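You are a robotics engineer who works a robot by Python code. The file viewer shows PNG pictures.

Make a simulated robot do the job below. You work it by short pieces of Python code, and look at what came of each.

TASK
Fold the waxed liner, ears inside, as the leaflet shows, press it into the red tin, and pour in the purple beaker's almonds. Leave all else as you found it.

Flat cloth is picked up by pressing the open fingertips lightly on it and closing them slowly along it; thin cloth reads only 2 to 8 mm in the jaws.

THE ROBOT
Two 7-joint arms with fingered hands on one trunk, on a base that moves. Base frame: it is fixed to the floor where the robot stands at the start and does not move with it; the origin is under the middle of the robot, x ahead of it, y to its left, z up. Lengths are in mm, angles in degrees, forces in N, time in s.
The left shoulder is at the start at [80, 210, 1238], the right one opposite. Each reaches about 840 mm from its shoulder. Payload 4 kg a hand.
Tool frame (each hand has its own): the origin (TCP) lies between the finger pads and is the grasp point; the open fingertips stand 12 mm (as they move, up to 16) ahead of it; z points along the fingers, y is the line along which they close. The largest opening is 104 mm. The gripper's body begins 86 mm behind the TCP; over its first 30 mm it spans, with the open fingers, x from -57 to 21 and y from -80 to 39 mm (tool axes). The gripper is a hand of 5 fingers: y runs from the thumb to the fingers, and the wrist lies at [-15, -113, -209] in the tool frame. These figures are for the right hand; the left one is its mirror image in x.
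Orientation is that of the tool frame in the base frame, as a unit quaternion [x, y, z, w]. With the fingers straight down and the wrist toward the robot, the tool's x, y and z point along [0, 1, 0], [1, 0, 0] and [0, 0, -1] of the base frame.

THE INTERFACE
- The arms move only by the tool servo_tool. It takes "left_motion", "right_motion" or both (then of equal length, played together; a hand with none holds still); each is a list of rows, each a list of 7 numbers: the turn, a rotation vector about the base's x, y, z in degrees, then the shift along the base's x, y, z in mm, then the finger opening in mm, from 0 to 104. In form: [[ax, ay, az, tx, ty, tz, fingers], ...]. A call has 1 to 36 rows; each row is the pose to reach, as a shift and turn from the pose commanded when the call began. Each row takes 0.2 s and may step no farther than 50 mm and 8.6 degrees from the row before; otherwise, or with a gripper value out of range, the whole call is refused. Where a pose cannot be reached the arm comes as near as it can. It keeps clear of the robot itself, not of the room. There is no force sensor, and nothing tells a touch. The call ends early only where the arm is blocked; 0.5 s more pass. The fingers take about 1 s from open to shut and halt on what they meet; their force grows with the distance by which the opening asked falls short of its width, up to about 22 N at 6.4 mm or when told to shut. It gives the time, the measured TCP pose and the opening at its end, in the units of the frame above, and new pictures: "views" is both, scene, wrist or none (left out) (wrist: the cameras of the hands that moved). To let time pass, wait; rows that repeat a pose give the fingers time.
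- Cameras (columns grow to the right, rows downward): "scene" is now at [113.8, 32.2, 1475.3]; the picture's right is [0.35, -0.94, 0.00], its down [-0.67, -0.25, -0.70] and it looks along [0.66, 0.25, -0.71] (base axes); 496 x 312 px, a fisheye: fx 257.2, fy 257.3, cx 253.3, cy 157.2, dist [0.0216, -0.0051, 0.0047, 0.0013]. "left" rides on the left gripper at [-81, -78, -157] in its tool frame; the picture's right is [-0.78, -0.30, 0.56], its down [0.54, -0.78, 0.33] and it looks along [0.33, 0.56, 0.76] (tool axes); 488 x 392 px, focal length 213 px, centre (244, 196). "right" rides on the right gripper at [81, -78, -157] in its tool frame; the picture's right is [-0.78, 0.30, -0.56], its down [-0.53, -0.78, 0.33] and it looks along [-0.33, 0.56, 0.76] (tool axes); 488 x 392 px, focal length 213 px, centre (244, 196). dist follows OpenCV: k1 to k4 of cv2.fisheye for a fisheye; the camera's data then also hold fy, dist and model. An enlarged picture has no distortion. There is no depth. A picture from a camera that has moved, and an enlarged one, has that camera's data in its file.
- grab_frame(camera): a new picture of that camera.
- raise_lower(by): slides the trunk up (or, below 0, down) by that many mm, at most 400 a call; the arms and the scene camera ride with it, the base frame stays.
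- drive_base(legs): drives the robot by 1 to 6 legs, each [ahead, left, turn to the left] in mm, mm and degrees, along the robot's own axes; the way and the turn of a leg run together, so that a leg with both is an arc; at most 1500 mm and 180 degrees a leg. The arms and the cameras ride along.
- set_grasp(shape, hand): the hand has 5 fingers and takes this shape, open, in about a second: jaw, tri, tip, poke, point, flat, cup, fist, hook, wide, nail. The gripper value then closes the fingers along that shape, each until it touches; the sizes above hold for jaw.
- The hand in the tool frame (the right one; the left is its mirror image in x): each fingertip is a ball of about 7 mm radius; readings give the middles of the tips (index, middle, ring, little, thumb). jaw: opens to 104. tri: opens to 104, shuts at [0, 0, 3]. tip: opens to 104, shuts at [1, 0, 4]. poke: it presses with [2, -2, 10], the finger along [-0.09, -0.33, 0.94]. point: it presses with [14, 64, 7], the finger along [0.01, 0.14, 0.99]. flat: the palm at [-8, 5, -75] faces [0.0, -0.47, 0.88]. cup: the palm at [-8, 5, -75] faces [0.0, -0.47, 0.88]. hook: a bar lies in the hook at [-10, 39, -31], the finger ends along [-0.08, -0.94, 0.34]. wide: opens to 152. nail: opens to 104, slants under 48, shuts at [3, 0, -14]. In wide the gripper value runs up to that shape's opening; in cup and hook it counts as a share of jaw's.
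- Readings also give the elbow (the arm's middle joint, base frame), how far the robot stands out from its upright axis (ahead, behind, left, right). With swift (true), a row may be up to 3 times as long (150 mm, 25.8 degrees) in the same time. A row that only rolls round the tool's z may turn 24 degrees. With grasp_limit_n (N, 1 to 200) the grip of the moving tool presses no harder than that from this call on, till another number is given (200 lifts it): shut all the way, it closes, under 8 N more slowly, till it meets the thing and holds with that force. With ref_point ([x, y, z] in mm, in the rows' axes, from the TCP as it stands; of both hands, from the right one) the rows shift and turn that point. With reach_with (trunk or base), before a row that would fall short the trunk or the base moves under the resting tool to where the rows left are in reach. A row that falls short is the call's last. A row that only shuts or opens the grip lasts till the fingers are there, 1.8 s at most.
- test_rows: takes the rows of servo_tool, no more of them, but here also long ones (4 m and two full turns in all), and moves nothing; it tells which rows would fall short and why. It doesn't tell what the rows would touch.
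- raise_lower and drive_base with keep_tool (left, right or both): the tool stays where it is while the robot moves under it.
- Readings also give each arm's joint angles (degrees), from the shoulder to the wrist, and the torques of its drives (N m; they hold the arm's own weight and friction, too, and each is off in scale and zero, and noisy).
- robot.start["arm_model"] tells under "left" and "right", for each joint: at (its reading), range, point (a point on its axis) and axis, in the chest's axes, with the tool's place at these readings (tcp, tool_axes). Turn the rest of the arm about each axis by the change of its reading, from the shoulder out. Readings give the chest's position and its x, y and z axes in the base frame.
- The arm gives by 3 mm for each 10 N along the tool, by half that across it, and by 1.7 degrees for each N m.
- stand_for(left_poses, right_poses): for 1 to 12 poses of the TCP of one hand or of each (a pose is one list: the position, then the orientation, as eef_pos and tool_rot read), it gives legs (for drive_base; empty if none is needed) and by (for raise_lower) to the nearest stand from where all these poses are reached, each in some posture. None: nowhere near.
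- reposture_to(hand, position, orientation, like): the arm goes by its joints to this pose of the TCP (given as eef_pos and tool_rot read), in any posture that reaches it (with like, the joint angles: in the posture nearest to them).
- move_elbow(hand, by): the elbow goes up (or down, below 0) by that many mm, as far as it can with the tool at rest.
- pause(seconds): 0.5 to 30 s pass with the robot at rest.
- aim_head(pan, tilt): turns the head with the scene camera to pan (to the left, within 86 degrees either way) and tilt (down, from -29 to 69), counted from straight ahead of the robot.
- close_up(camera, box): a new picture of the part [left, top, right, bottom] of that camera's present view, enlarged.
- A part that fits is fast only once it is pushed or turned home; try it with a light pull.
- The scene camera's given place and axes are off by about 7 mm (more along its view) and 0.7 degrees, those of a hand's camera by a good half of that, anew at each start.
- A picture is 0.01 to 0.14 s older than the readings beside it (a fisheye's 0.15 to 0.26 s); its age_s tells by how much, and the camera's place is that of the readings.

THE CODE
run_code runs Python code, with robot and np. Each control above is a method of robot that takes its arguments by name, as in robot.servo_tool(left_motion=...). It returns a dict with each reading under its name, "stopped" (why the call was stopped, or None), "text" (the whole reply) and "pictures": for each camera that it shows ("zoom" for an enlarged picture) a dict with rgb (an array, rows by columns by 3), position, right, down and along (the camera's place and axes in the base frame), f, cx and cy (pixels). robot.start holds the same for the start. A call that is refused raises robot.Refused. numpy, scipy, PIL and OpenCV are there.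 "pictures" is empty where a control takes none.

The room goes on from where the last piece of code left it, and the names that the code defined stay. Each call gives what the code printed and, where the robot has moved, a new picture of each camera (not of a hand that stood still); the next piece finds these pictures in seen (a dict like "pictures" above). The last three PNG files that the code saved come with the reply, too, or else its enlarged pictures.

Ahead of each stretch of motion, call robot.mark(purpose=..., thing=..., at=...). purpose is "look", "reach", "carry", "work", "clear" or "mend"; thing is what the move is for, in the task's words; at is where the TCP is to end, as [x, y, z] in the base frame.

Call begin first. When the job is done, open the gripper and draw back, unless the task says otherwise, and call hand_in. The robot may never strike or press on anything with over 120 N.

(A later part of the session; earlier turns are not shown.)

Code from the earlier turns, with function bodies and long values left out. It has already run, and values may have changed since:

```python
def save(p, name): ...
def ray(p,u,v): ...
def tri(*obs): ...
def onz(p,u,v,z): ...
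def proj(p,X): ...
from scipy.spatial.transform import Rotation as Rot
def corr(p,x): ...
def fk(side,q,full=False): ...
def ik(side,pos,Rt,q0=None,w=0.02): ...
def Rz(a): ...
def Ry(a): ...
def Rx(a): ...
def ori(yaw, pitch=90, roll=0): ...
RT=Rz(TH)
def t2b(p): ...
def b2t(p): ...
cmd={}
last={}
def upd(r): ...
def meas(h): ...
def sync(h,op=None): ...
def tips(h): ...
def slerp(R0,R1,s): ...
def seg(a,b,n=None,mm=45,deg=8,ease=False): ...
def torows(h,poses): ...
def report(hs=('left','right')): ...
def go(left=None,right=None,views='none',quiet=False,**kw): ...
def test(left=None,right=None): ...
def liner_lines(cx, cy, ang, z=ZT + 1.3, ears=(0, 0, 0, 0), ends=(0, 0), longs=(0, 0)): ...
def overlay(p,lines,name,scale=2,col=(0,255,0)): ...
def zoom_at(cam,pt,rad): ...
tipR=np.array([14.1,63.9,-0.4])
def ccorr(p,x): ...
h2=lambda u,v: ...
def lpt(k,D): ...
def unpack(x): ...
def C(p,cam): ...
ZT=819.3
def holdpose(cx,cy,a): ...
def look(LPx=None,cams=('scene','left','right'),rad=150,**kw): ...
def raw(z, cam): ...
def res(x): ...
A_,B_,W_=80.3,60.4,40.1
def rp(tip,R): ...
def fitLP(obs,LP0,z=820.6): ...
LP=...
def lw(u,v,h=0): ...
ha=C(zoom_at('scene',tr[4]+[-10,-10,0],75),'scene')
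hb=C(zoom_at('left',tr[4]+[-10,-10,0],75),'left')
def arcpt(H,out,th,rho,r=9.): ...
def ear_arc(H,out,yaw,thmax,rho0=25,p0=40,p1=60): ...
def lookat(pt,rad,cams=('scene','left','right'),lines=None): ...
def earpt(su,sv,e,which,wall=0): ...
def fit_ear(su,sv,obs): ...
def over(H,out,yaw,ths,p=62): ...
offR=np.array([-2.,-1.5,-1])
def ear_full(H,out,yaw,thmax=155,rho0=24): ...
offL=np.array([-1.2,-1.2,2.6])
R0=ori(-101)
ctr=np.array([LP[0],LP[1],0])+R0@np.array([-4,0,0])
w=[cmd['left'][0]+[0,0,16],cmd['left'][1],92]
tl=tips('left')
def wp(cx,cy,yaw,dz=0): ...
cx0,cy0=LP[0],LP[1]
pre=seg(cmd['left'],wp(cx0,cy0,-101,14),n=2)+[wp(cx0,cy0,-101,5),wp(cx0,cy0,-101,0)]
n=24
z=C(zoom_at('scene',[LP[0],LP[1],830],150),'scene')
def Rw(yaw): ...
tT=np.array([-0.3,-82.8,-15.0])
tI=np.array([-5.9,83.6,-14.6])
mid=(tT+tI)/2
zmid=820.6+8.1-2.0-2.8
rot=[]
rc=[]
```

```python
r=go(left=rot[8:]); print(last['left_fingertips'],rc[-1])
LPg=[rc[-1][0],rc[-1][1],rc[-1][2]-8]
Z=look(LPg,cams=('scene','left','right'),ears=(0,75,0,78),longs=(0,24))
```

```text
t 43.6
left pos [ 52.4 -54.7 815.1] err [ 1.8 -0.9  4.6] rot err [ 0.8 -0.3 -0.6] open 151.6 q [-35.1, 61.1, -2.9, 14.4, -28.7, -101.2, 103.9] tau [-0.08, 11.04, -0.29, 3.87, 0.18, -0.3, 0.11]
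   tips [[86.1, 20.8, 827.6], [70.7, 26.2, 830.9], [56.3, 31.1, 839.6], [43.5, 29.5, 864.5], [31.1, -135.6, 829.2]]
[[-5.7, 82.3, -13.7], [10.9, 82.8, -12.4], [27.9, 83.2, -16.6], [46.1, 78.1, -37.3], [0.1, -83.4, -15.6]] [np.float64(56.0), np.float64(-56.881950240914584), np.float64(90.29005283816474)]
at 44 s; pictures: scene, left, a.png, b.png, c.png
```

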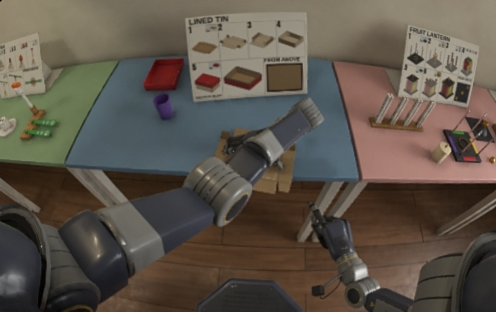

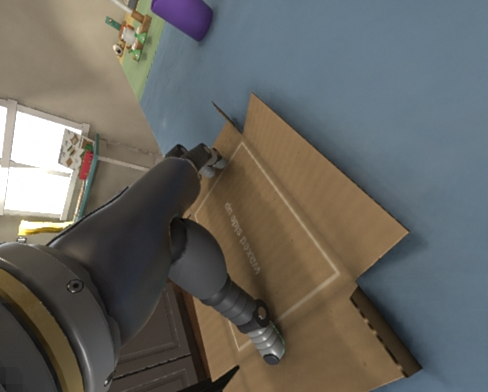

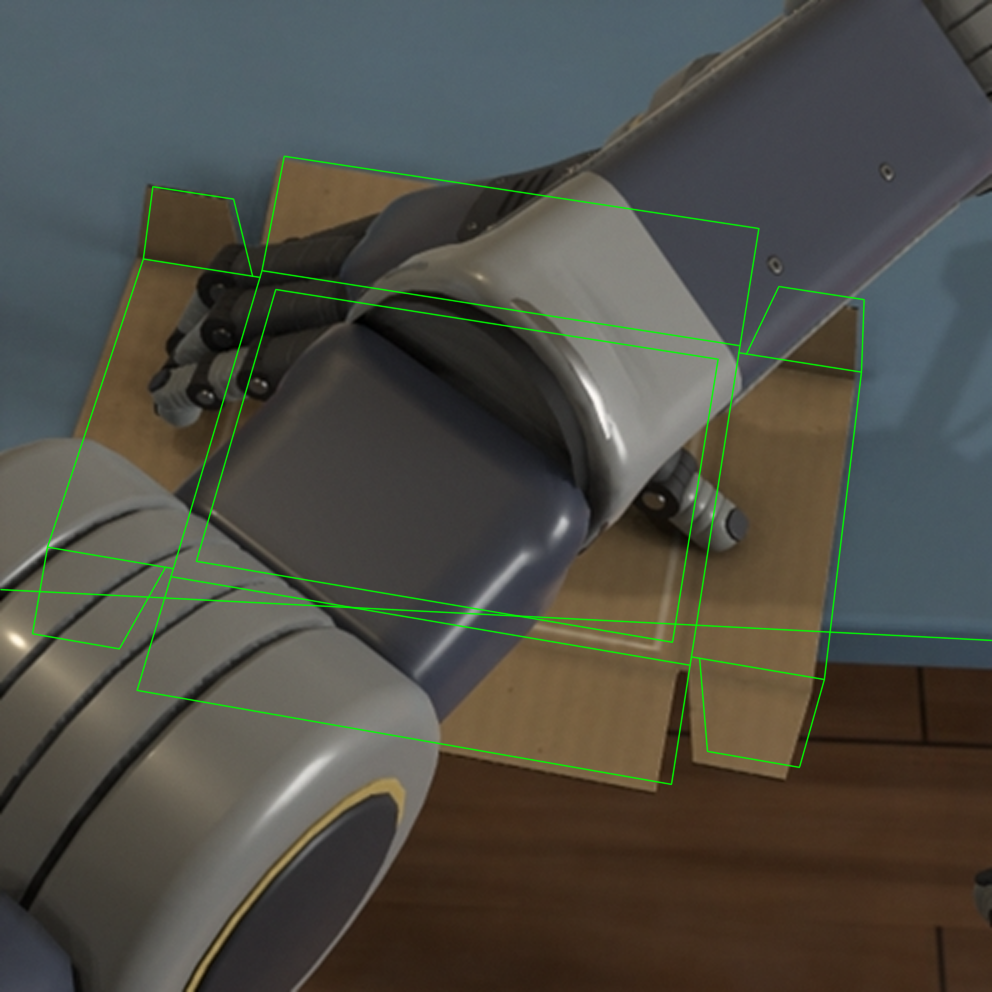

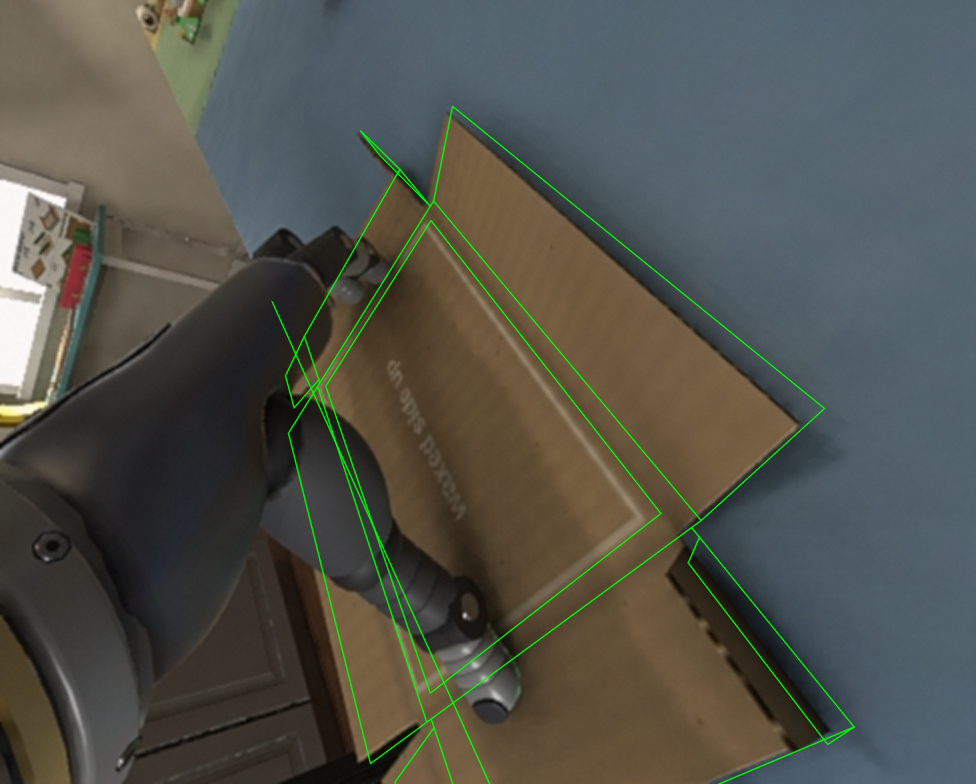

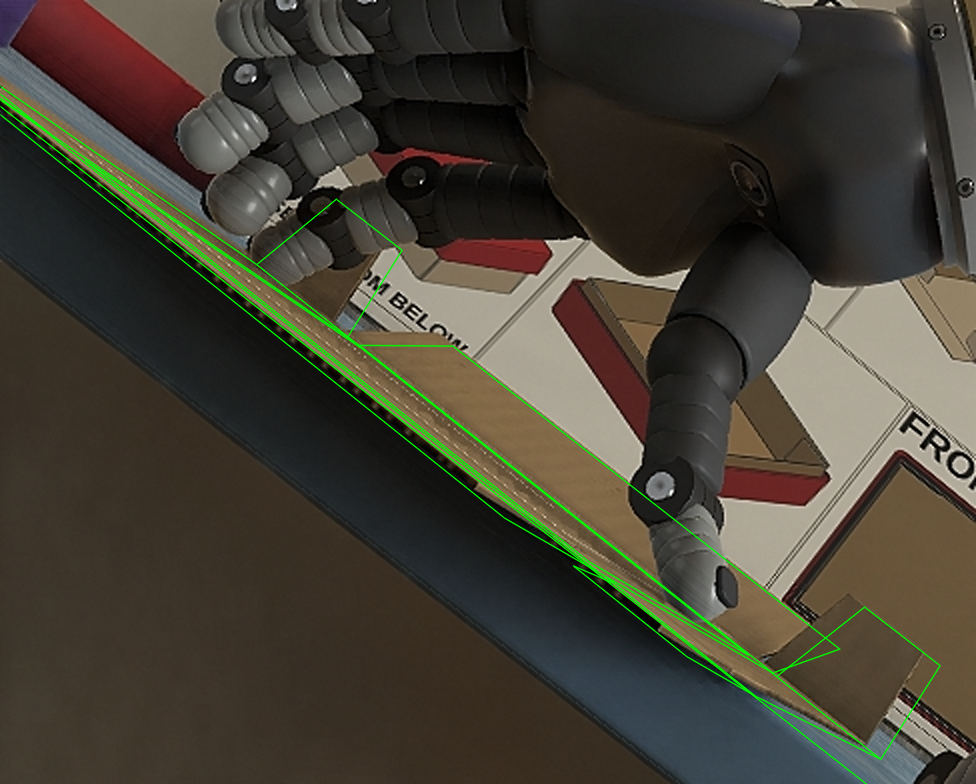

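```python
LP=fitLP([(Z['scene'],dict(pr_farL=(658,648),far_L=(656,791),earFL_in=(694,762),earFL_out=(785,778))),(Z['left'],dict(pr_nearR=(426,227),pr_nearL=(642,519),pr_farL=(419,692)))],LPg)
dA=(90-LP[2])*1.08; tx,ty=33.,LP[1]+4
p0,R0,_=cmd['left']; c0=np.array([LP[0],LP[1],0])
tgt=[Rz(dA)@(p0-c0)+[tx-1,ty,0],Rz(dA)@R0,152.]
Lp=seg(cmd['left'],tgt,n=4,ease=True); test(left=Lp)
robot.mark(purpose='carry',thing='waxed liner',at=list(t2b(tgt[0])))
r=go(left=Lp)
LP=[tx,ty,90]
Z=look(cams=('scene','left','right'),ears=(0,75,0,78),longs=(0,24))
```

```text
LP [ 53.3 -54.4  81.5] rms 1.4
every row is in reach
left fingertips at the last pose, as now bent (base frame): [[599.0, 274.0, 823.0], [583.0, 271.0, 827.0], [568.0, 267.0, 836.0], [558.0, 259.0, 861.0], [634.0, 111.0, 826.0]]
t 44.9
left pos [ 30.1 -51.3 815.3] err [ 0.8 -1.1  4.8] rot err [ 0.7 -0.4 -0.5] open 151.7 q [-35.0, 58.8, -0.5, 18.7, -27.2, -106.9, 110.5] tau [-0.07, 10.28, 0.12, 3.86, 0.48, -0.59, 0.03]
   tips [[51.7, 29.4, 827.5], [35.0, 31.6, 830.9], [20.0, 34.1, 839.6], [7.4, 30.6, 864.4], [23.3, -134.5, 829.2]]
at 45 s; pictures: scene, left, a.png, b.png, c.png
```

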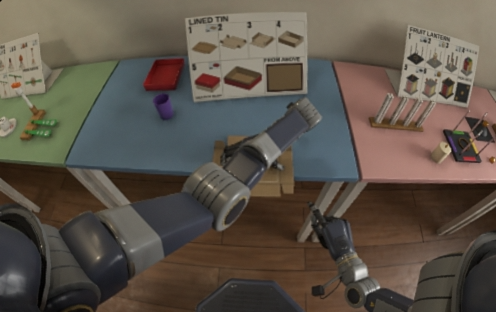

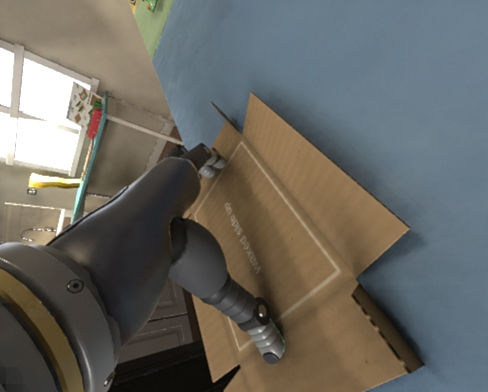

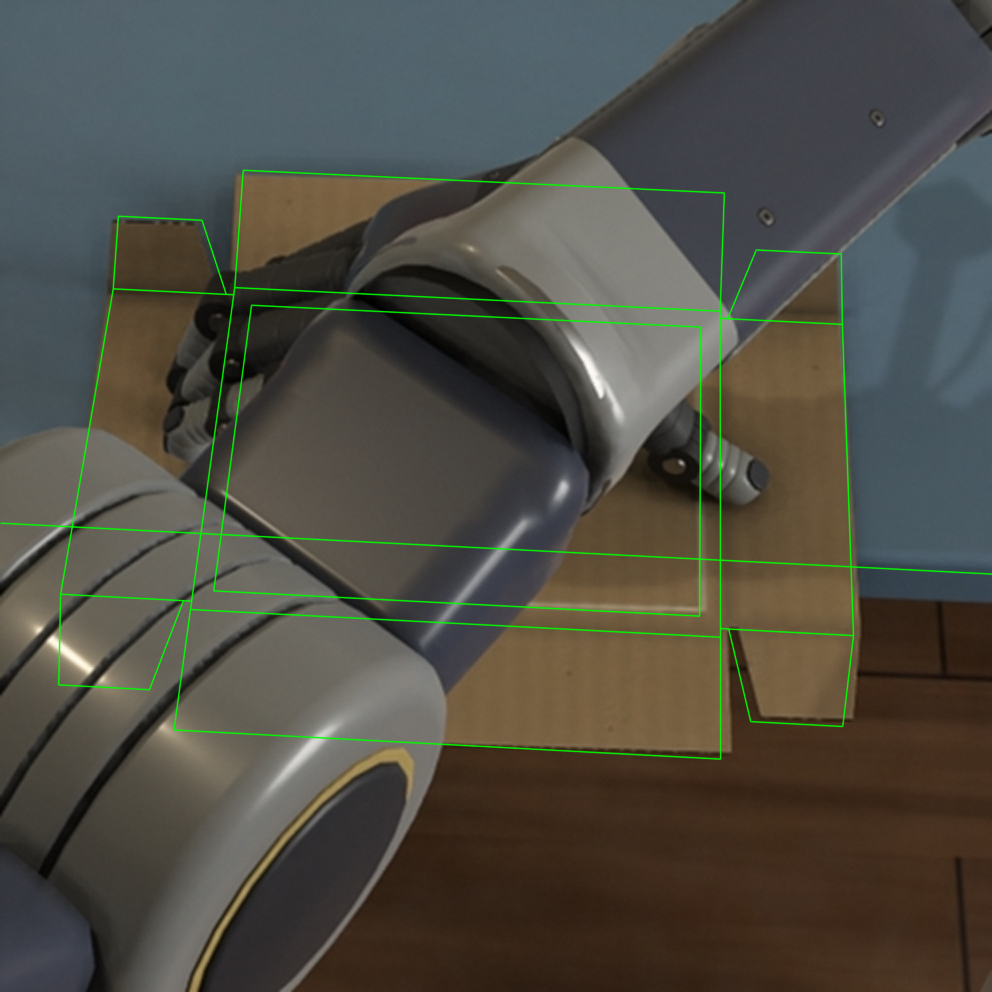

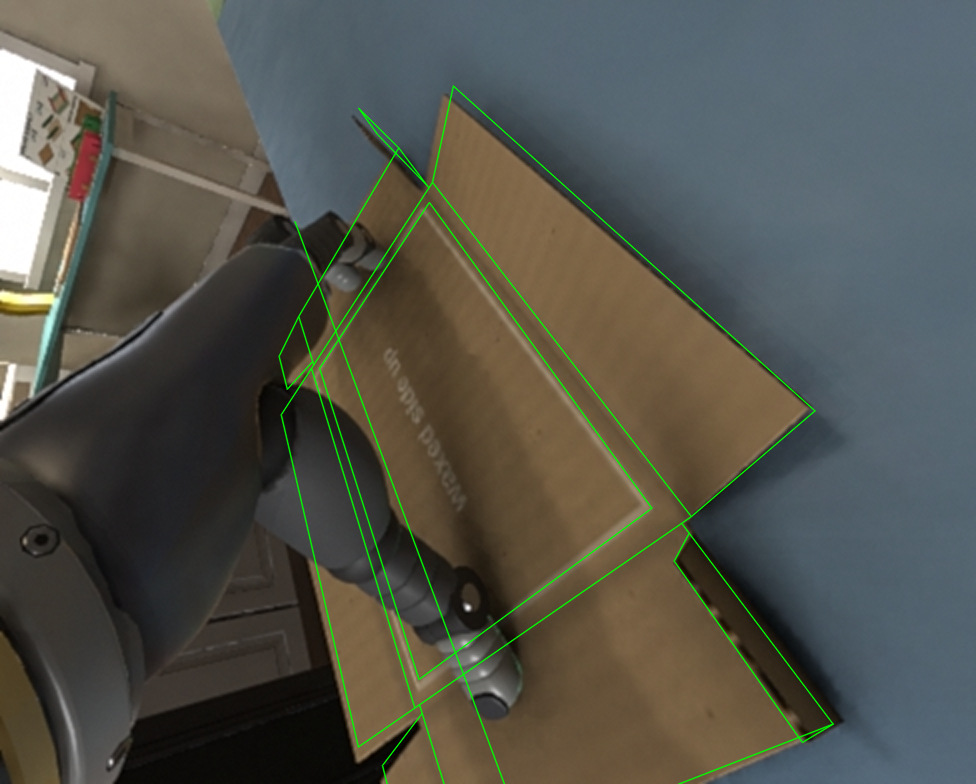

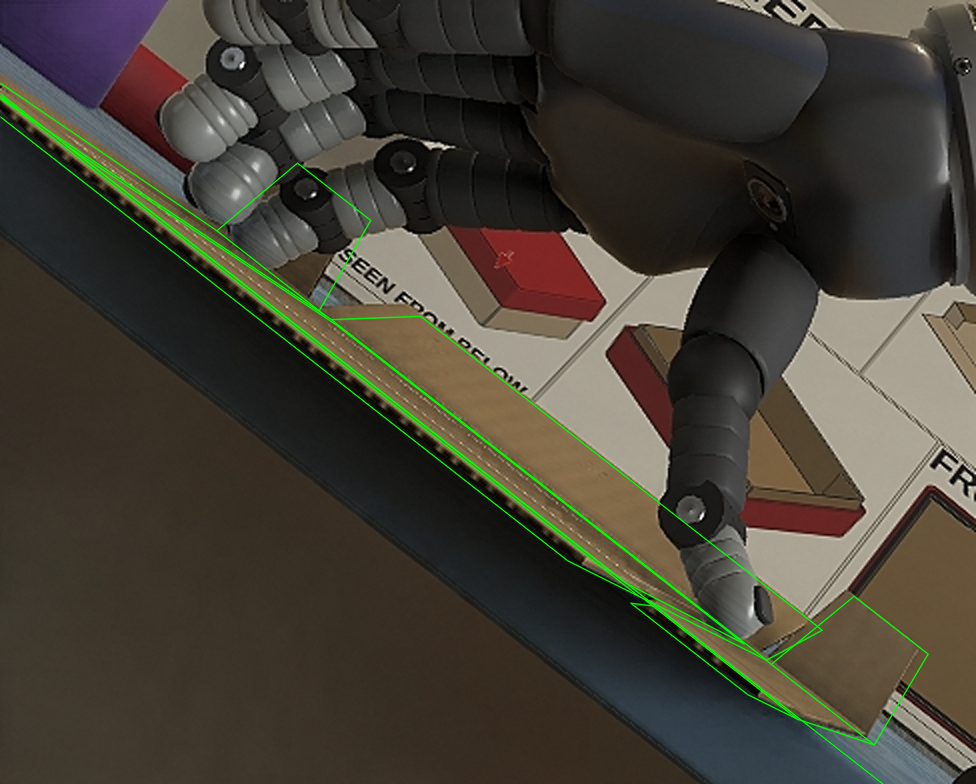

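```python
LP=fitLP([(Z['scene'],dict(pr_farL=(707,609),far_L=(731,752),earFL_in=(762,717),earFL_out=(853,718))),(Z['left'],dict(pr_nearR=(423,208),pr_nearL=(650,508),pr_farL=(420,692)))],LP)
hp=np.array([42,LP[1],0.])
robot.mark(purpose='reach',thing='waxed liner',at=list(t2b(hp+[0,0,832])))
p0,R0,_=cmd['left']
w0=[p0+[0,0,18],R0,152.]
w1=[hp+[0,0,862],ori(66),135.]
Lp=[w0]+seg(w0,w1,n=3)+seg(w1,[hp+[0,0,862],ori(-78),80.],n=9)
Lp+=seg(Lp[-1],[hp+[0,0,845],ori(-78),80.],n=1)
out=Rz(LP[2])@np.array([0,1,0]); H=lw(-103,57.5,-0.6); print(H,out)
arc=ear_full(H,out,15,thmax=150)
w3=rp(H+out*50+[0,0,-14],ori(15,42))
Rp=[cmd['right']]*9+seg(cmd['right'],w3,n=3)
Rp+=seg(w3,arc[0],n=2)
r=go(left=Lp,right=Rp); print(last['left_fingertips'])
Z=look(cams=('scene','left'),ears=(0,75,0,78),longs=(0,24))
```

```text
LP [ 32.2 -51.7  91.5] rms 1.69
[ -22.6 -156.2  820. ] [-1. -0.  0.]
t 48.2
left pos [ 40.9 -51.4 846.8] err [-1.1  0.3  1.8] rot err [-0.2 -0.1 -0.1] open 79.9 q [-0.6, 32.2, -16.0, 71.2, 41.0, -83.7, -60.3] tau [0.22, 8.97, 0.92, 6.49, 0.8, 0.55, 0.01]
   tips [[44.7, -97.0, 842.6], [60.9, -94.2, 842.8], [78.0, -92.8, 847.1], [92.1, -88.4, 861.6], [31.4, -6.0, 842.2]]
right pos [ -81.2 -182.2  759.4] err [-1.1 -2.3 -0.8] rot err [0.1 0.1 0.4] open 96.1 q [-61.5, -31.4, 14.1, 80.6, -127.2, -42.9, 148.0] tau [1.92, -2.84, 0.71, 8.5, -0.41, -1.51, 0.1]
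   tips [[-43.6, -158.1, 805.8], [-124.2, -203.6, 792.2], [-125.7, -220.8, 794.0], [-125.4, -233.6, 795.7], [-85.9, -164.8, 799.7]]
[[-5.7, 45.4, 4.4], [10.7, 46.0, 4.2], [27.7, 48.1, -0.1], [42.5, 46.8, -14.6], [0.1, -46.4, 4.4]]
at 48 s; pictures: scene, right, left, a.png, b.png
```

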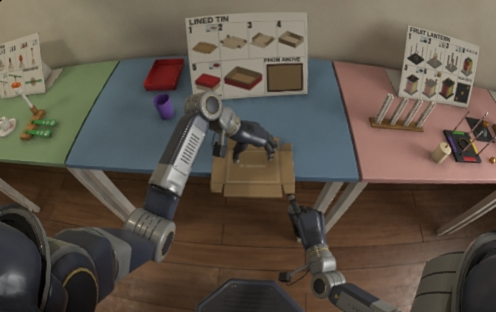

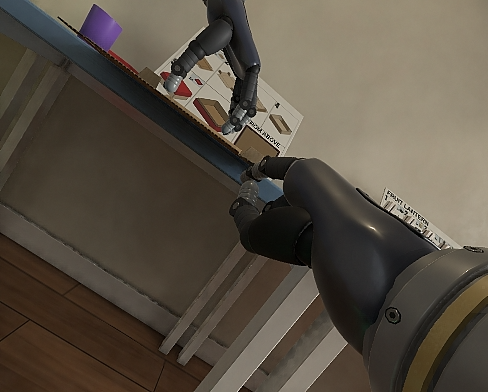

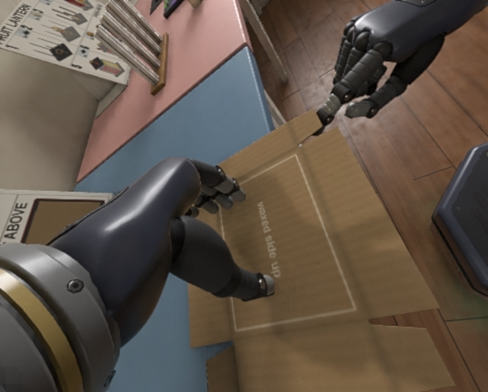

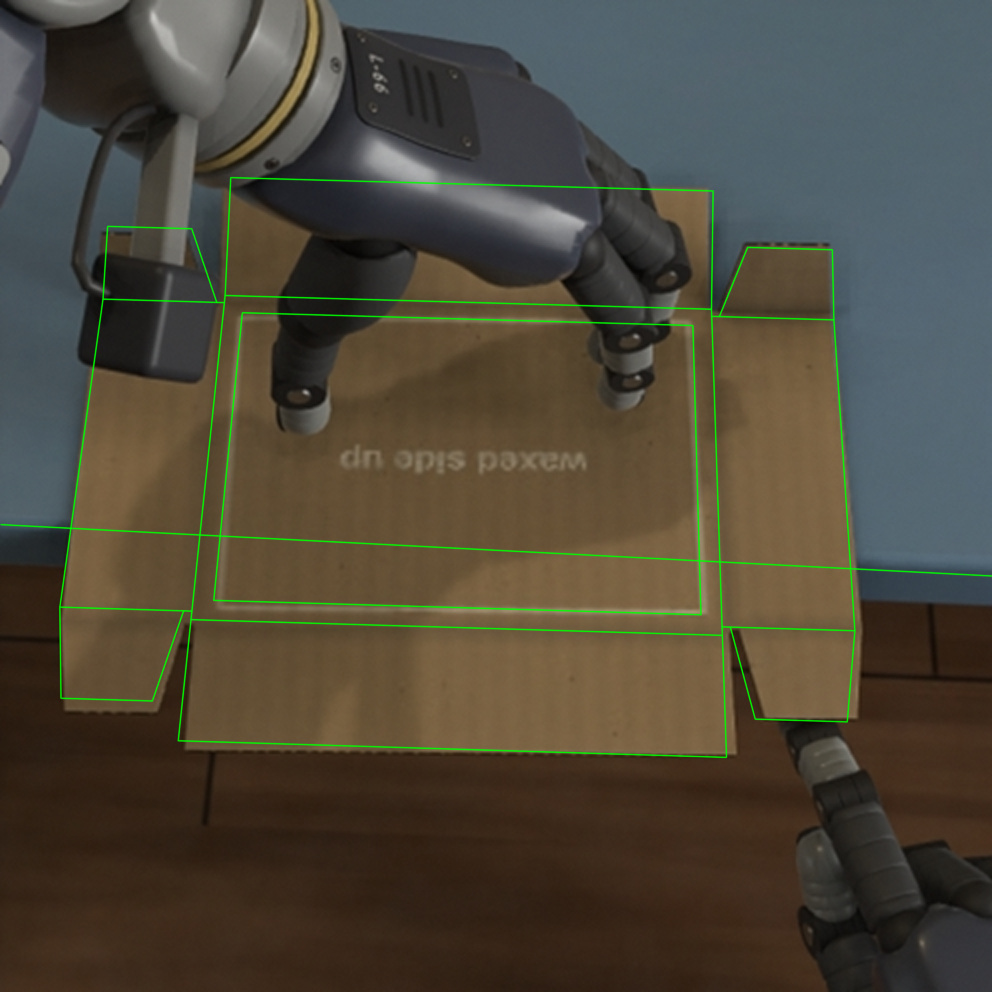

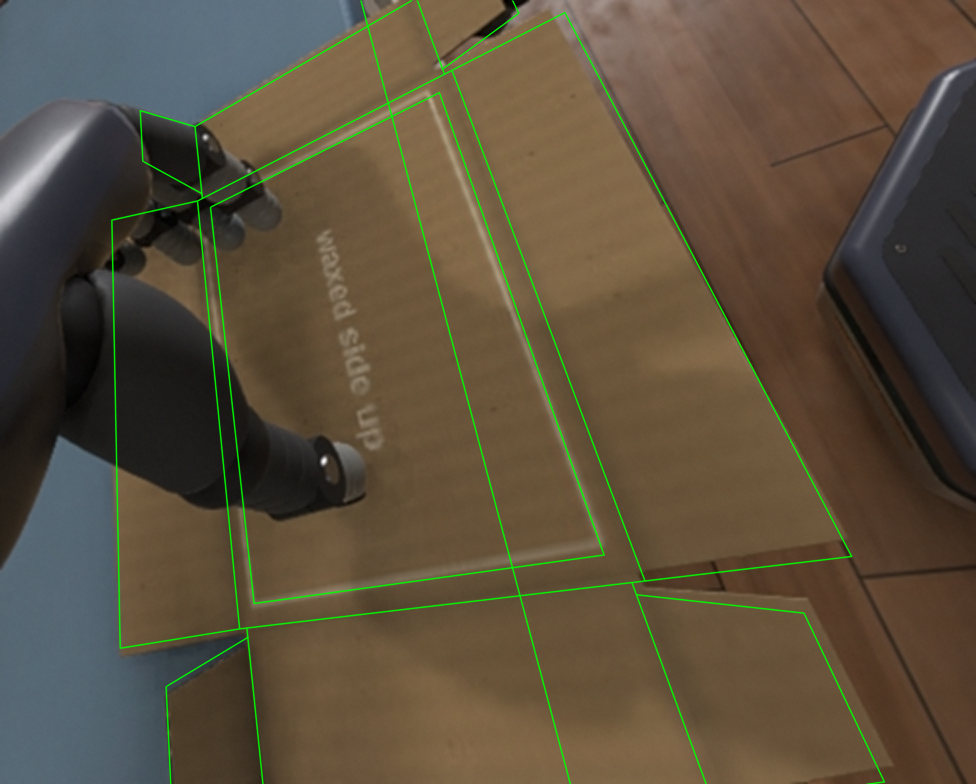

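```python
LP=fitLP([(Z['scene'],dict(pr_farL=(707,611),pr_farR=(219,607),pr_nearR=(240,316),pr_nearL=(692,322),far_L=(736,754),far_R=(185,749),earFL_out=(857,718),earFR_out=(65,711),earFR_in=(157,711))),(Z['left'],dict(pr_farL=(429,92),pr_farR=(602,543),pr_nearR=(252,606)))],LP)
out=Rz(LP[2])@np.array([0,1,0]); H=lw(-103,57.5,-0.6)
tgt=[np.array([36,LP[1]+3,827.3]),ori(-87),80.]
robot.mark(purpose='reach',thing='waxed liner',at=list(t2b(tgt[0])))
w=[tgt[0]+[0,0,7],tgt[1],80.]
arc=ear_full(H,out,15,thmax=150)
r=go(left=seg(cmd['left'],w,n=2)+[tgt],right=[arc[0]]); print(last['left_fingertips'])
robot.mark(purpose='work',thing='ear of the waxed liner',at=list(t2b(arc[-1][0])))
w=rp(H+[5,0,35],ori(15,62)); w1=rp(H+[-42,25,42],ori(15,60))
r=go(right=arc[1:]+[w]+seg(w,w1,n=2))
Z=look(cams=('scene','left'),ears=(0,75,76,78),longs=(0,24))
```

```text
LP [ 32.2 -52.4  92.7] rms 1.33
t 49.2
left pos [ 35.3 -49.6 832. ] err [-0.7 -0.2  4.7] rot err [-0.4 -0.2 -0.1] open 79.6 q [-0.1, 33.8, -16.8, 65.9, 44.7, -85.6, -70.4] tau [-0.09, 7.96, 0.32, 4.16, 0.26, 0.21, -0.07]
   tips [[32.4, -96.9, 827.8], [48.6, -96.6, 828.5], [65.4, -96.2, 832.5], [80.1, -94.1, 847.0], [32.8, -1.4, 828.7]]
right pos [ -78.9 -183.2  759.6] err [-1.1 -1.1 -0.6] rot err [ 0.2 -0.   0.4] open 96.1 q [-62.0, -31.3, 14.9, 80.4, -127.3, -42.5, 148.4] tau [1.09, -1.16, 1.55, 7.78, -0.55, -1.4, 0.22]
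   tips [[-41.4, -159.2, 806.1], [-121.9, -204.7, 792.3], [-123.5, -221.8, 794.1], [-123.2, -234.7, 795.8], [-83.7, -165.9, 799.9]]
[[-5.3, 47.1, 4.5], [10.9, 47.6, 3.8], [27.7, 48.1, -0.1], [42.5, 46.8, -14.6], [-0.1, -48.3, 3.0]]
t 52.3
right pos [-109.6 -160.7  830.4] err [ 0.4 -1.4 -0.3] rot err [-0.1  0.2  0.1] open 96.1 q [-41.8, -37.0, 4.6, 112.5, -61.7, -23.0, 71.7] tau [0.93, -1.38, 0.76, 9.23, -0.36, 0.14, 0.05]
   tips [[-60.0, -133.6, 861.2], [-140.6, -178.5, 876.3], [-141.4, -195.4, 879.9], [-140.5, -208.1, 882.6], [-102.2, -139.9, 868.6]]
at 52 s; pictures: scene, right, left, a.png, b.png
```

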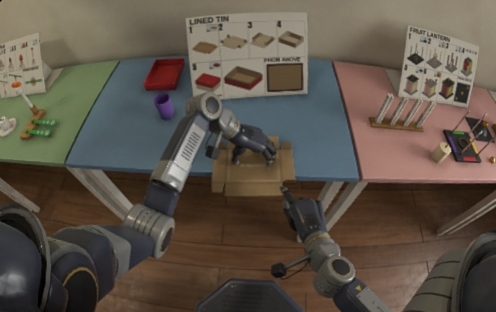

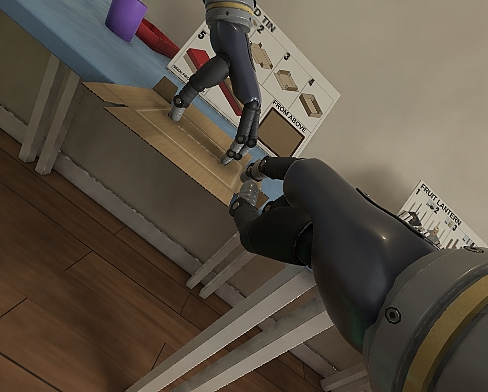

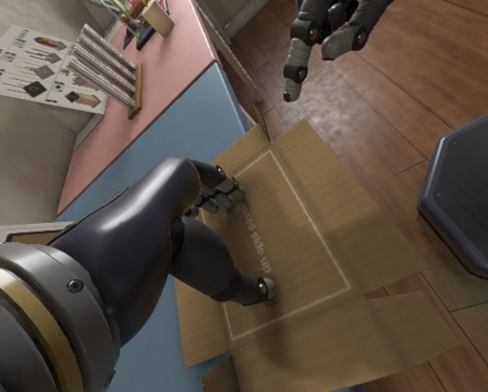

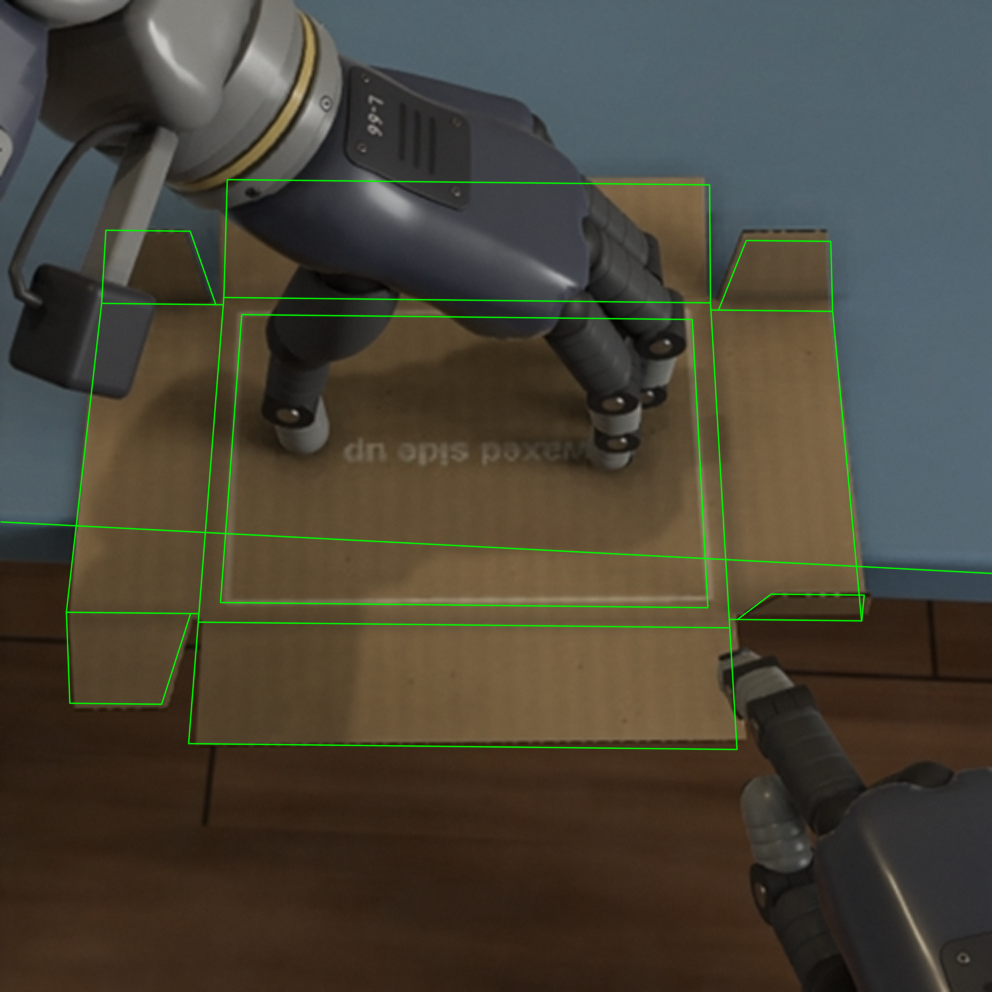

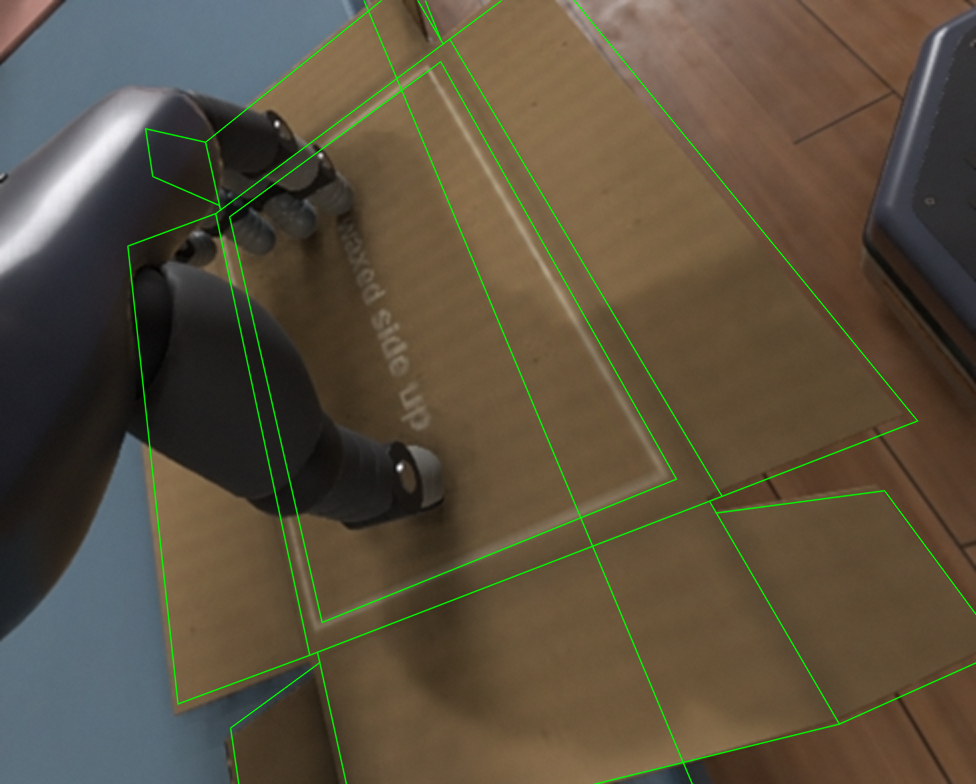

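```python
LP=fitLP([(Z['scene'],dict(pr_farL=(712,597),pr_farR=(228,603),pr_nearR=(238,314),pr_nearL=(688,314),far_R=(195,746),earFR_out=(75,709),earFR_in=(167,708))),(Z['left'],dict(pr_farL=(429,68),pr_farR=(668,475),pr_nearR=(317,629)))],LP)
Ph=np.array([-82.7,-191.9,758.2]);Rh=ori(20,38)
def tool(X): return Rh.T@(b2t(X)-Ph)
for nm,a,b in [('iDIP',(316,235),(323,598)),('iPIP',(368,324),(388,407)),('tIP',(351,503),(585,507)),('iMCP',(508,515),(490,85)),('mMCP',(628,460),(343,85)),('rMCP',(748,455),(265,85)),('lMCP',(842,472),(225,88)),('tMCP',(455,670),(660,340))]:
    X,e=tri((ha,*h2(*a)),(hb,*h2(*b)));print(nm,tool(X),e)
def onx(p,uv,x):
    o,d=ray(p,*h2(*uv));o=tool(o);d=Rh.T@RT.T@d;return o+d*(x-o[0])/d[0]
print('mPIP',onx(hb,(398,470),-1),'mDIP',onx(hb,(512,408),-2), 'rPIP',onx(hb,(262,420),-27),'lPIP',onx(hb,(235,355),-44))
```

```text
LP [ 34.2 -52.2  94.1] rms 1.28
iDIP [ 20.8  58.5 -16. ] [0.7, 0.7]
iPIP [ 21.3  52.  -40.8] [1.0, 1.0]
tIP [ 25.4   7.3 -28.5] [0.7, 0.7]
iMCP [ 13.4  31.7 -80.3] [0.7, 0.7]
mMCP [-10.3  35.5 -80.4] [0.7, 0.7]
rMCP [-32.6  29.7 -81.4] [0.9, 0.9]
lMCP [-50.1  21.3 -82.3] [0.7, 0.7]
tMCP [ 16.4 -17.9 -52. ] [0.3, 0.3]
mPIP [ -1.   20.1 -30.7] mDIP [ -2.   -7.2 -40.2] rPIP [-27.   25.7 -35.4] lPIP [-44.   17.  -44.2]
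at 52 s; pictures: none, as the robot has not moved
```

```python
HAND={'index':[([14.1,63.9,-.4],7.5),([13.5,58.5,-16],8.5),([13,52,-40.8],9.5),([13,32,-80],10)],
'thumb':[([18.3,33.7,-27.5],9.5),([17,8,-28.5],10),([14,-18,-52],13),([5,-35,-100],18)],
'mid':[([-10.3,35.5,-80.4],10),([-10,20,-32],9.5),([-10,-6,-38],8.5),([-9.6,-6.6,-56],7.5)],
'ring':[([-31,29.7,-81.4],10),([-27,19,-36],9.5),([-26,-8,-40],8.5),([-25,-11,-56],7.5)],
'little':[([-48,21.3,-82.3],10),([-44,13,-45],9),([-40,-8,-46],8),([-38,-11,-60],7)]}
SP=[];
for k,ch in HAND.items():
    for (a,ra),(b,rb) in zip(ch[:-1],ch[1:]):
        for s_ in np.linspace(0,1,6): SP.append((k,np.array(a)*(1-s_)+np.array(b)*s_,ra*(1-s_)+rb*s_))
SPp=np.array([s_[1] for s_ in SP]);SPr=np.array([s_[2] for s_ in SP]);SPk=np.array([s_[0] for s_ in SP])
def d_rect(Pw,o,e1,l1,e2,l2):
    q=Pw-o;a=np.clip(q@e1,0,l1);b=np.clip(q@e2,0,l2);return np.linalg.norm(q-np.outer(a,e1)-np.outer(b,e2),axis=1)
def clear(tip,R,Bang=0):
    Pw=(SPp-tipR)@R.T+tip
    U=Rz(LP[2])[:,0];V=Rz(LP[2])[:,1];b=np.radians(Bang)
    dB=d_rect(Pw,lw(-80.3,60.4,-.6),U,160.6,V*np.cos(b)+np.array([0,0,np.sin(b)]),40)-SPr
    dT=np.hypot(np.clip(-Pw[:,0],0,None),np.clip(Pw[:,2]-ZT,0,None))-SPr
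    return dB.min(),SPk[dB.argmin()],dT.min()
def wall_tips(su,ths,v=46,rho=29,r=8.5):
    o=Rz(LP[2])@np.array([su,0,0]); return [arcpt(lw(su*A_,np.interp(t,[10,50],[v,v-4]),-.6),o,t,rho,r) for t in ths]
ths=[-14,0,15,30,45,60,75,90,105]
def ori2(yaw,pitch,roll): # roll about the hand's own axis, + = supinate
    ax=np.array([0,.6,.8]); return ori(yaw,pitch)@Rot.from_rotvec(ax*np.radians(roll)).as_matrix()
print(ori2(0,37,60)@np.array([1.,0,0])*10)
TL=wall_tips(1,ths); print(np.array(TL))
chest=b2t(last['chest position'])
for yaw in (-20,-10,0,10):
  for pitch in (35,50):
    for roll in (0,40,70,100):
        R=ori2(yaw,pitch,roll);cl=[clear(t,R) for t in TL]
        i=np.argmin([c_[0] for c_ in cl]);fd=R@np.array([0,.2,.98])
        print(yaw,pitch,roll,'B %.0f %s at %d, table %.0f'%(cl[i][0],cl[i][1],ths[i],min(c_[2] for c_ in cl)),'finger yaw %.0f dip %.0f'%(np.degrees(np.arctan2(fd[1],fd[0])),-np.degrees(np.arcsin(fd[2]))),'wrist',np.round(TL[0]+R@(np.array([-15,-113,-209])-tipR)-chest))
```

```text
[0.  5.  8.7]
[[-19.3  50.6 804.7]
 [-19.5  53.5 811.5]
 [-19.1  54.7 819.3]
 [-17.5  54.  827.1]
 [-15.8  51.3 834.5]
 [-15.   46.7 840.9]
 [-14.5  40.5 845.8]
 [-14.   33.3 849. ]
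 [-13.5  25.6 850.2]]
-20 35 0 B -1 mid at 105, table 12 finger yaw -20 dip 23 wrist [ 185.  184. -457.]
-20 35 40 B -1 ring at 105, table 12 finger yaw -3 dip 17 wrist [ 191.  200. -472.]
-20 35 70 B 9 mid at 105, table 12 finger yaw 4 dip 7 wrist [ 197.  216. -473.]
-20 35 100 B 14 mid at 105, table 12 finger yaw 5 dip -6 wrist [ 202.  231. -466.]
-20 50 0 B 11 ring at 30, table 12 finger yaw -20 dip 38 wrist [ 188.  183. -385.]
-20 50 40 B 2 ring at 105, table 12 finger yaw -1 dip 32 wrist [ 190.  200. -400.]
-20 50 70 B 14 ring at 105, table 12 finger yaw 5 dip 20 wrist [ 196.  217. -402.]
-20 50 100 B 21 index at -14, table 12 finger yaw 5 dip 8 wrist [ 203.  231. -395.]
-10 35 0 B -4 ring at 45, table 12 finger yaw -10 dip 23 wrist [ 178.  137. -457.]
-10 35 40 B -4 mid at 105, table 12 finger yaw 7 dip 17 wrist [ 181.  154. -472.]
-10 35 70 B 1 mid at 105, table 12 finger yaw 14 dip 7 wrist [ 184.  171. -473.]
-10 35 100 B 6 mid at 105, table 12 finger yaw 15 dip -6 wrist [ 187.  186. -466.]
-10 50 0 B 2 ring at 30, table 12 finger yaw -10 dip 38 wrist [ 180.  136. -385.]
-10 50 40 B -0 ring at 90, table 12 finger yaw 9 dip 32 wrist [ 180.  154. -400.]
-10 50 70 B 6 ring at 105, table 12 finger yaw 15 dip 20 wrist [ 183.  171. -402.]
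-10 50 100 B 14 index at -14, table 12 finger yaw 15 dip 8 wrist [ 187.  186. -395.]
0 35 0 B -8 ring at 45, table 12 finger yaw 0 dip 23 wrist [ 179.   89. -457.]
0 35 40 B -9 mid at 105, table 12 finger yaw 17 dip 17 wrist [ 179.  106. -472.]
0 35 70 B -5 mid at 105, table 12 finger yaw 24 dip 7 wrist [ 179.  124. -473.]
0 35 100 B 1 mid at 105, table 12 finger yaw 25 dip -6 wrist [ 179.  139. -466.]
0 50 0 B -4 ring at 15, table 12 finger yaw 0 dip 38 wrist [ 181.   89. -385.]
0 50 40 B -4 ring at 75, table 12 finger yaw 19 dip 32 wrist [ 178.  106. -400.]
0 50 70 B -2 ring at 105, table 12 finger yaw 25 dip 20 wrist [ 177.  124. -402.]
0 50 100 B 5 index at -14, table 12 finger yaw 25 dip 8 wrist [ 179.  139. -395.]
10 35 0 B -9 thumb at 105, table 12 finger yaw 10 dip 23 wrist [ 188.   42. -457.]
10 35 40 B -9 mid at 90, table 12 finger yaw 27 dip 17 wrist [ 185.   59. -472.]
10 35 70 B -7 mid at 90, table 12 finger yaw 34 dip 7 wrist [ 182.   76. -473.]
10 35 100 B -4 mid at 105, table 12 finger yaw 35 dip -6 wrist [ 179.   92. -466.]
10 50 0 B -9 mid at 30, table 12 finger yaw 10 dip 38 wrist [ 190.   43. -385.]
10 50 40 B -7 ring at 75, table 12 finger yaw 29 dip 32 wrist [ 184.   59. -400.]
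10 50 70 B -5 index at -14, table 12 finger yaw 35 dip 20 wrist [ 181.   76. -402.]
10 50 100 B -4 index at 0, table 12 finger yaw 35 dip 8 wrist [ 180.   92. -395.]
at 52 s; pictures: none, as the robot has not moved
```

```python
out=Rz(LP[2])@np.array([0,1,0]); H=lw(104,57.5,-0.6)
for (yaw,pitch,roll) in ((-20,50,0),(-15,55,0),(-12,52,90),(0,58,95)):
    R=ori2(yaw,pitch,roll);cl=[clear(t,R) for t in TL];print(yaw,pitch,roll,min(c_[0] for c_ in cl))
    test(right=[rp([-95,-20,850],ori(10,55)),rp(H+out*50+[0,0,-14],ori(5,42)),rp(H+[10,0,20],ori(5,62)),rp([-50,80,830],R)]+[rp(t,R) for t in TL[::2]])
for yaw in (15,5,-5):
    a=ear_full(H,out,yaw,150);print(yaw,[round(clear(p+R@tipR+offR,R)[0]) for p,R,_ in a])
```

```text
-20 50 0 11.053953824938187
every row is in reach
right fingertips at the last pose, as now bent (base frame): [[543.0, 248.0, 850.0], [454.0, 221.0, 849.0], [448.0, 205.0, 852.0], [446.0, 193.0, 855.0], [500.0, 250.0, 850.0]]
-15 55 0 6.845019284981959
every row is in reach
right fingertips at the last pose, as now bent (base frame): [[543.0, 248.0, 850.0], [456.0, 213.0, 857.0], [452.0, 197.0, 860.0], [452.0, 185.0, 863.0], [500.0, 247.0, 854.0]]
-12 52 90 13.857636166640226
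right hand would fall short: row 4, 5, 6, 7, 8, 9 (row 4: joint 7 at its end (1 is at the shoulder); short by 29.0 mm and 25.0 degrees; another posture of the arm reaches the last pose; with reach_with the robot looks for a place from which the rows are in reach)
right fingertips at the last pose, as now bent (base frame): [[543.0, 249.0, 851.0], [450.0, 255.0, 851.0], [440.0, 252.0, 838.0], [434.0, 248.0, 827.0], [503.0, 252.0, 866.0]]
0 58 95 3.015843609853153
right hand would fall short: row 4, 5, 6, 7, 8, 9 (row 4: joint 7 at its end (1 is at the shoulder); short by 19.0 mm and 17.0 degrees; another posture of the arm reaches the last pose; with reach_with the robot looks for a place from which the rows are in reach)
right fingertips at the last pose, as now bent (base frame): [[543.0, 249.0, 851.0], [451.0, 237.0, 862.0], [440.0, 233.0, 851.0], [434.0, 229.0, 840.0], [505.0, 244.0, 871.0]]
15 [10, 11, 16, 18, 19, 22, 20, 15, 12, 12]
5 [14, 15, 17, 20, 23, 24, 21, 17, 14, 14]
-5 [18, 16, 17, 20, 23, 25, 23, 19, 16, 16]
at 52 s; pictures: scene
```

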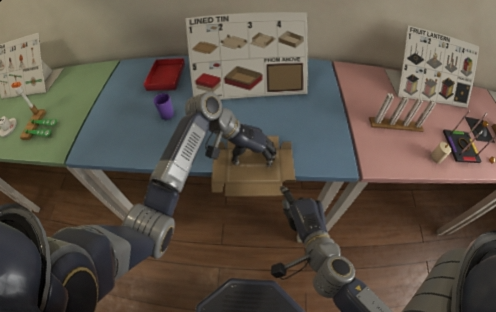

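```python
arc=ear_full(H,out,-2,150)
w2=rp([-92,0,838],ori(4,50)); w3=rp(H+out*52+[0,0,-14],ori(-2,42))
Rp=seg(cmd['right'],w2,n=4)+seg(w2,w3,n=2)+seg(w3,arc[0],n=2)
robot.mark(purpose='reach',thing='ear of the waxed liner',at=list(t2b(arc[0][0])))
r=go(right=Rp)
robot.mark(purpose='work',thing='ear of the waxed liner',at=list(t2b(arc[-1][0])))
w=rp(H+[5,2,35],ori(-5,62)); w1=rp(H+[-36,22,32],ori(-12,56))
r=go(right=arc[1:]+[w]+seg(w,w1,n=2))
Z=look(cams=('scene','left'),ears=(76,75,76,78),longs=(0,24))
```

```text
t 54.5
right pos [-94.8  32.9 759.2] err [-1.2 -1.9 -1. ] rot err [ 0.2 -0.   0.2] open 96.1 q [-43.8, 14.2, -50.6, 51.1, -73.6, -86.8, 119.3] tau [1.83, 9.84, 0.69, 7.34, -1.27, -0.82, 0.03]
   tips [[-51.8, 44.6, 805.7], [-142.2, 25.0, 791.9], [-148.8, 9.1, 793.7], [-152.3, -3.3, 795.4], [-94.2, 50.8, 799.5]]
t 57.3
right pos [-121.   69.  816.] err [-1.9  0.9 -0.9] rot err [ 0.2 -0.1 -0.1] open 96.1 q [-52.9, 23.4, -44.6, 62.9, -52.2, -100.0, 104.2] tau [1.96, 12.79, 0.78, 7.14, -1.36, -0.43, 0.18]
   tips [[-66.9, 70.9, 850.8], [-160.0, 67.8, 859.2], [-168.7, 53.1, 862.3], [-173.9, 41.5, 864.8], [-107.8, 84.5, 855.1]]
at 57 s; pictures: scene, right, a.png, b.png
```

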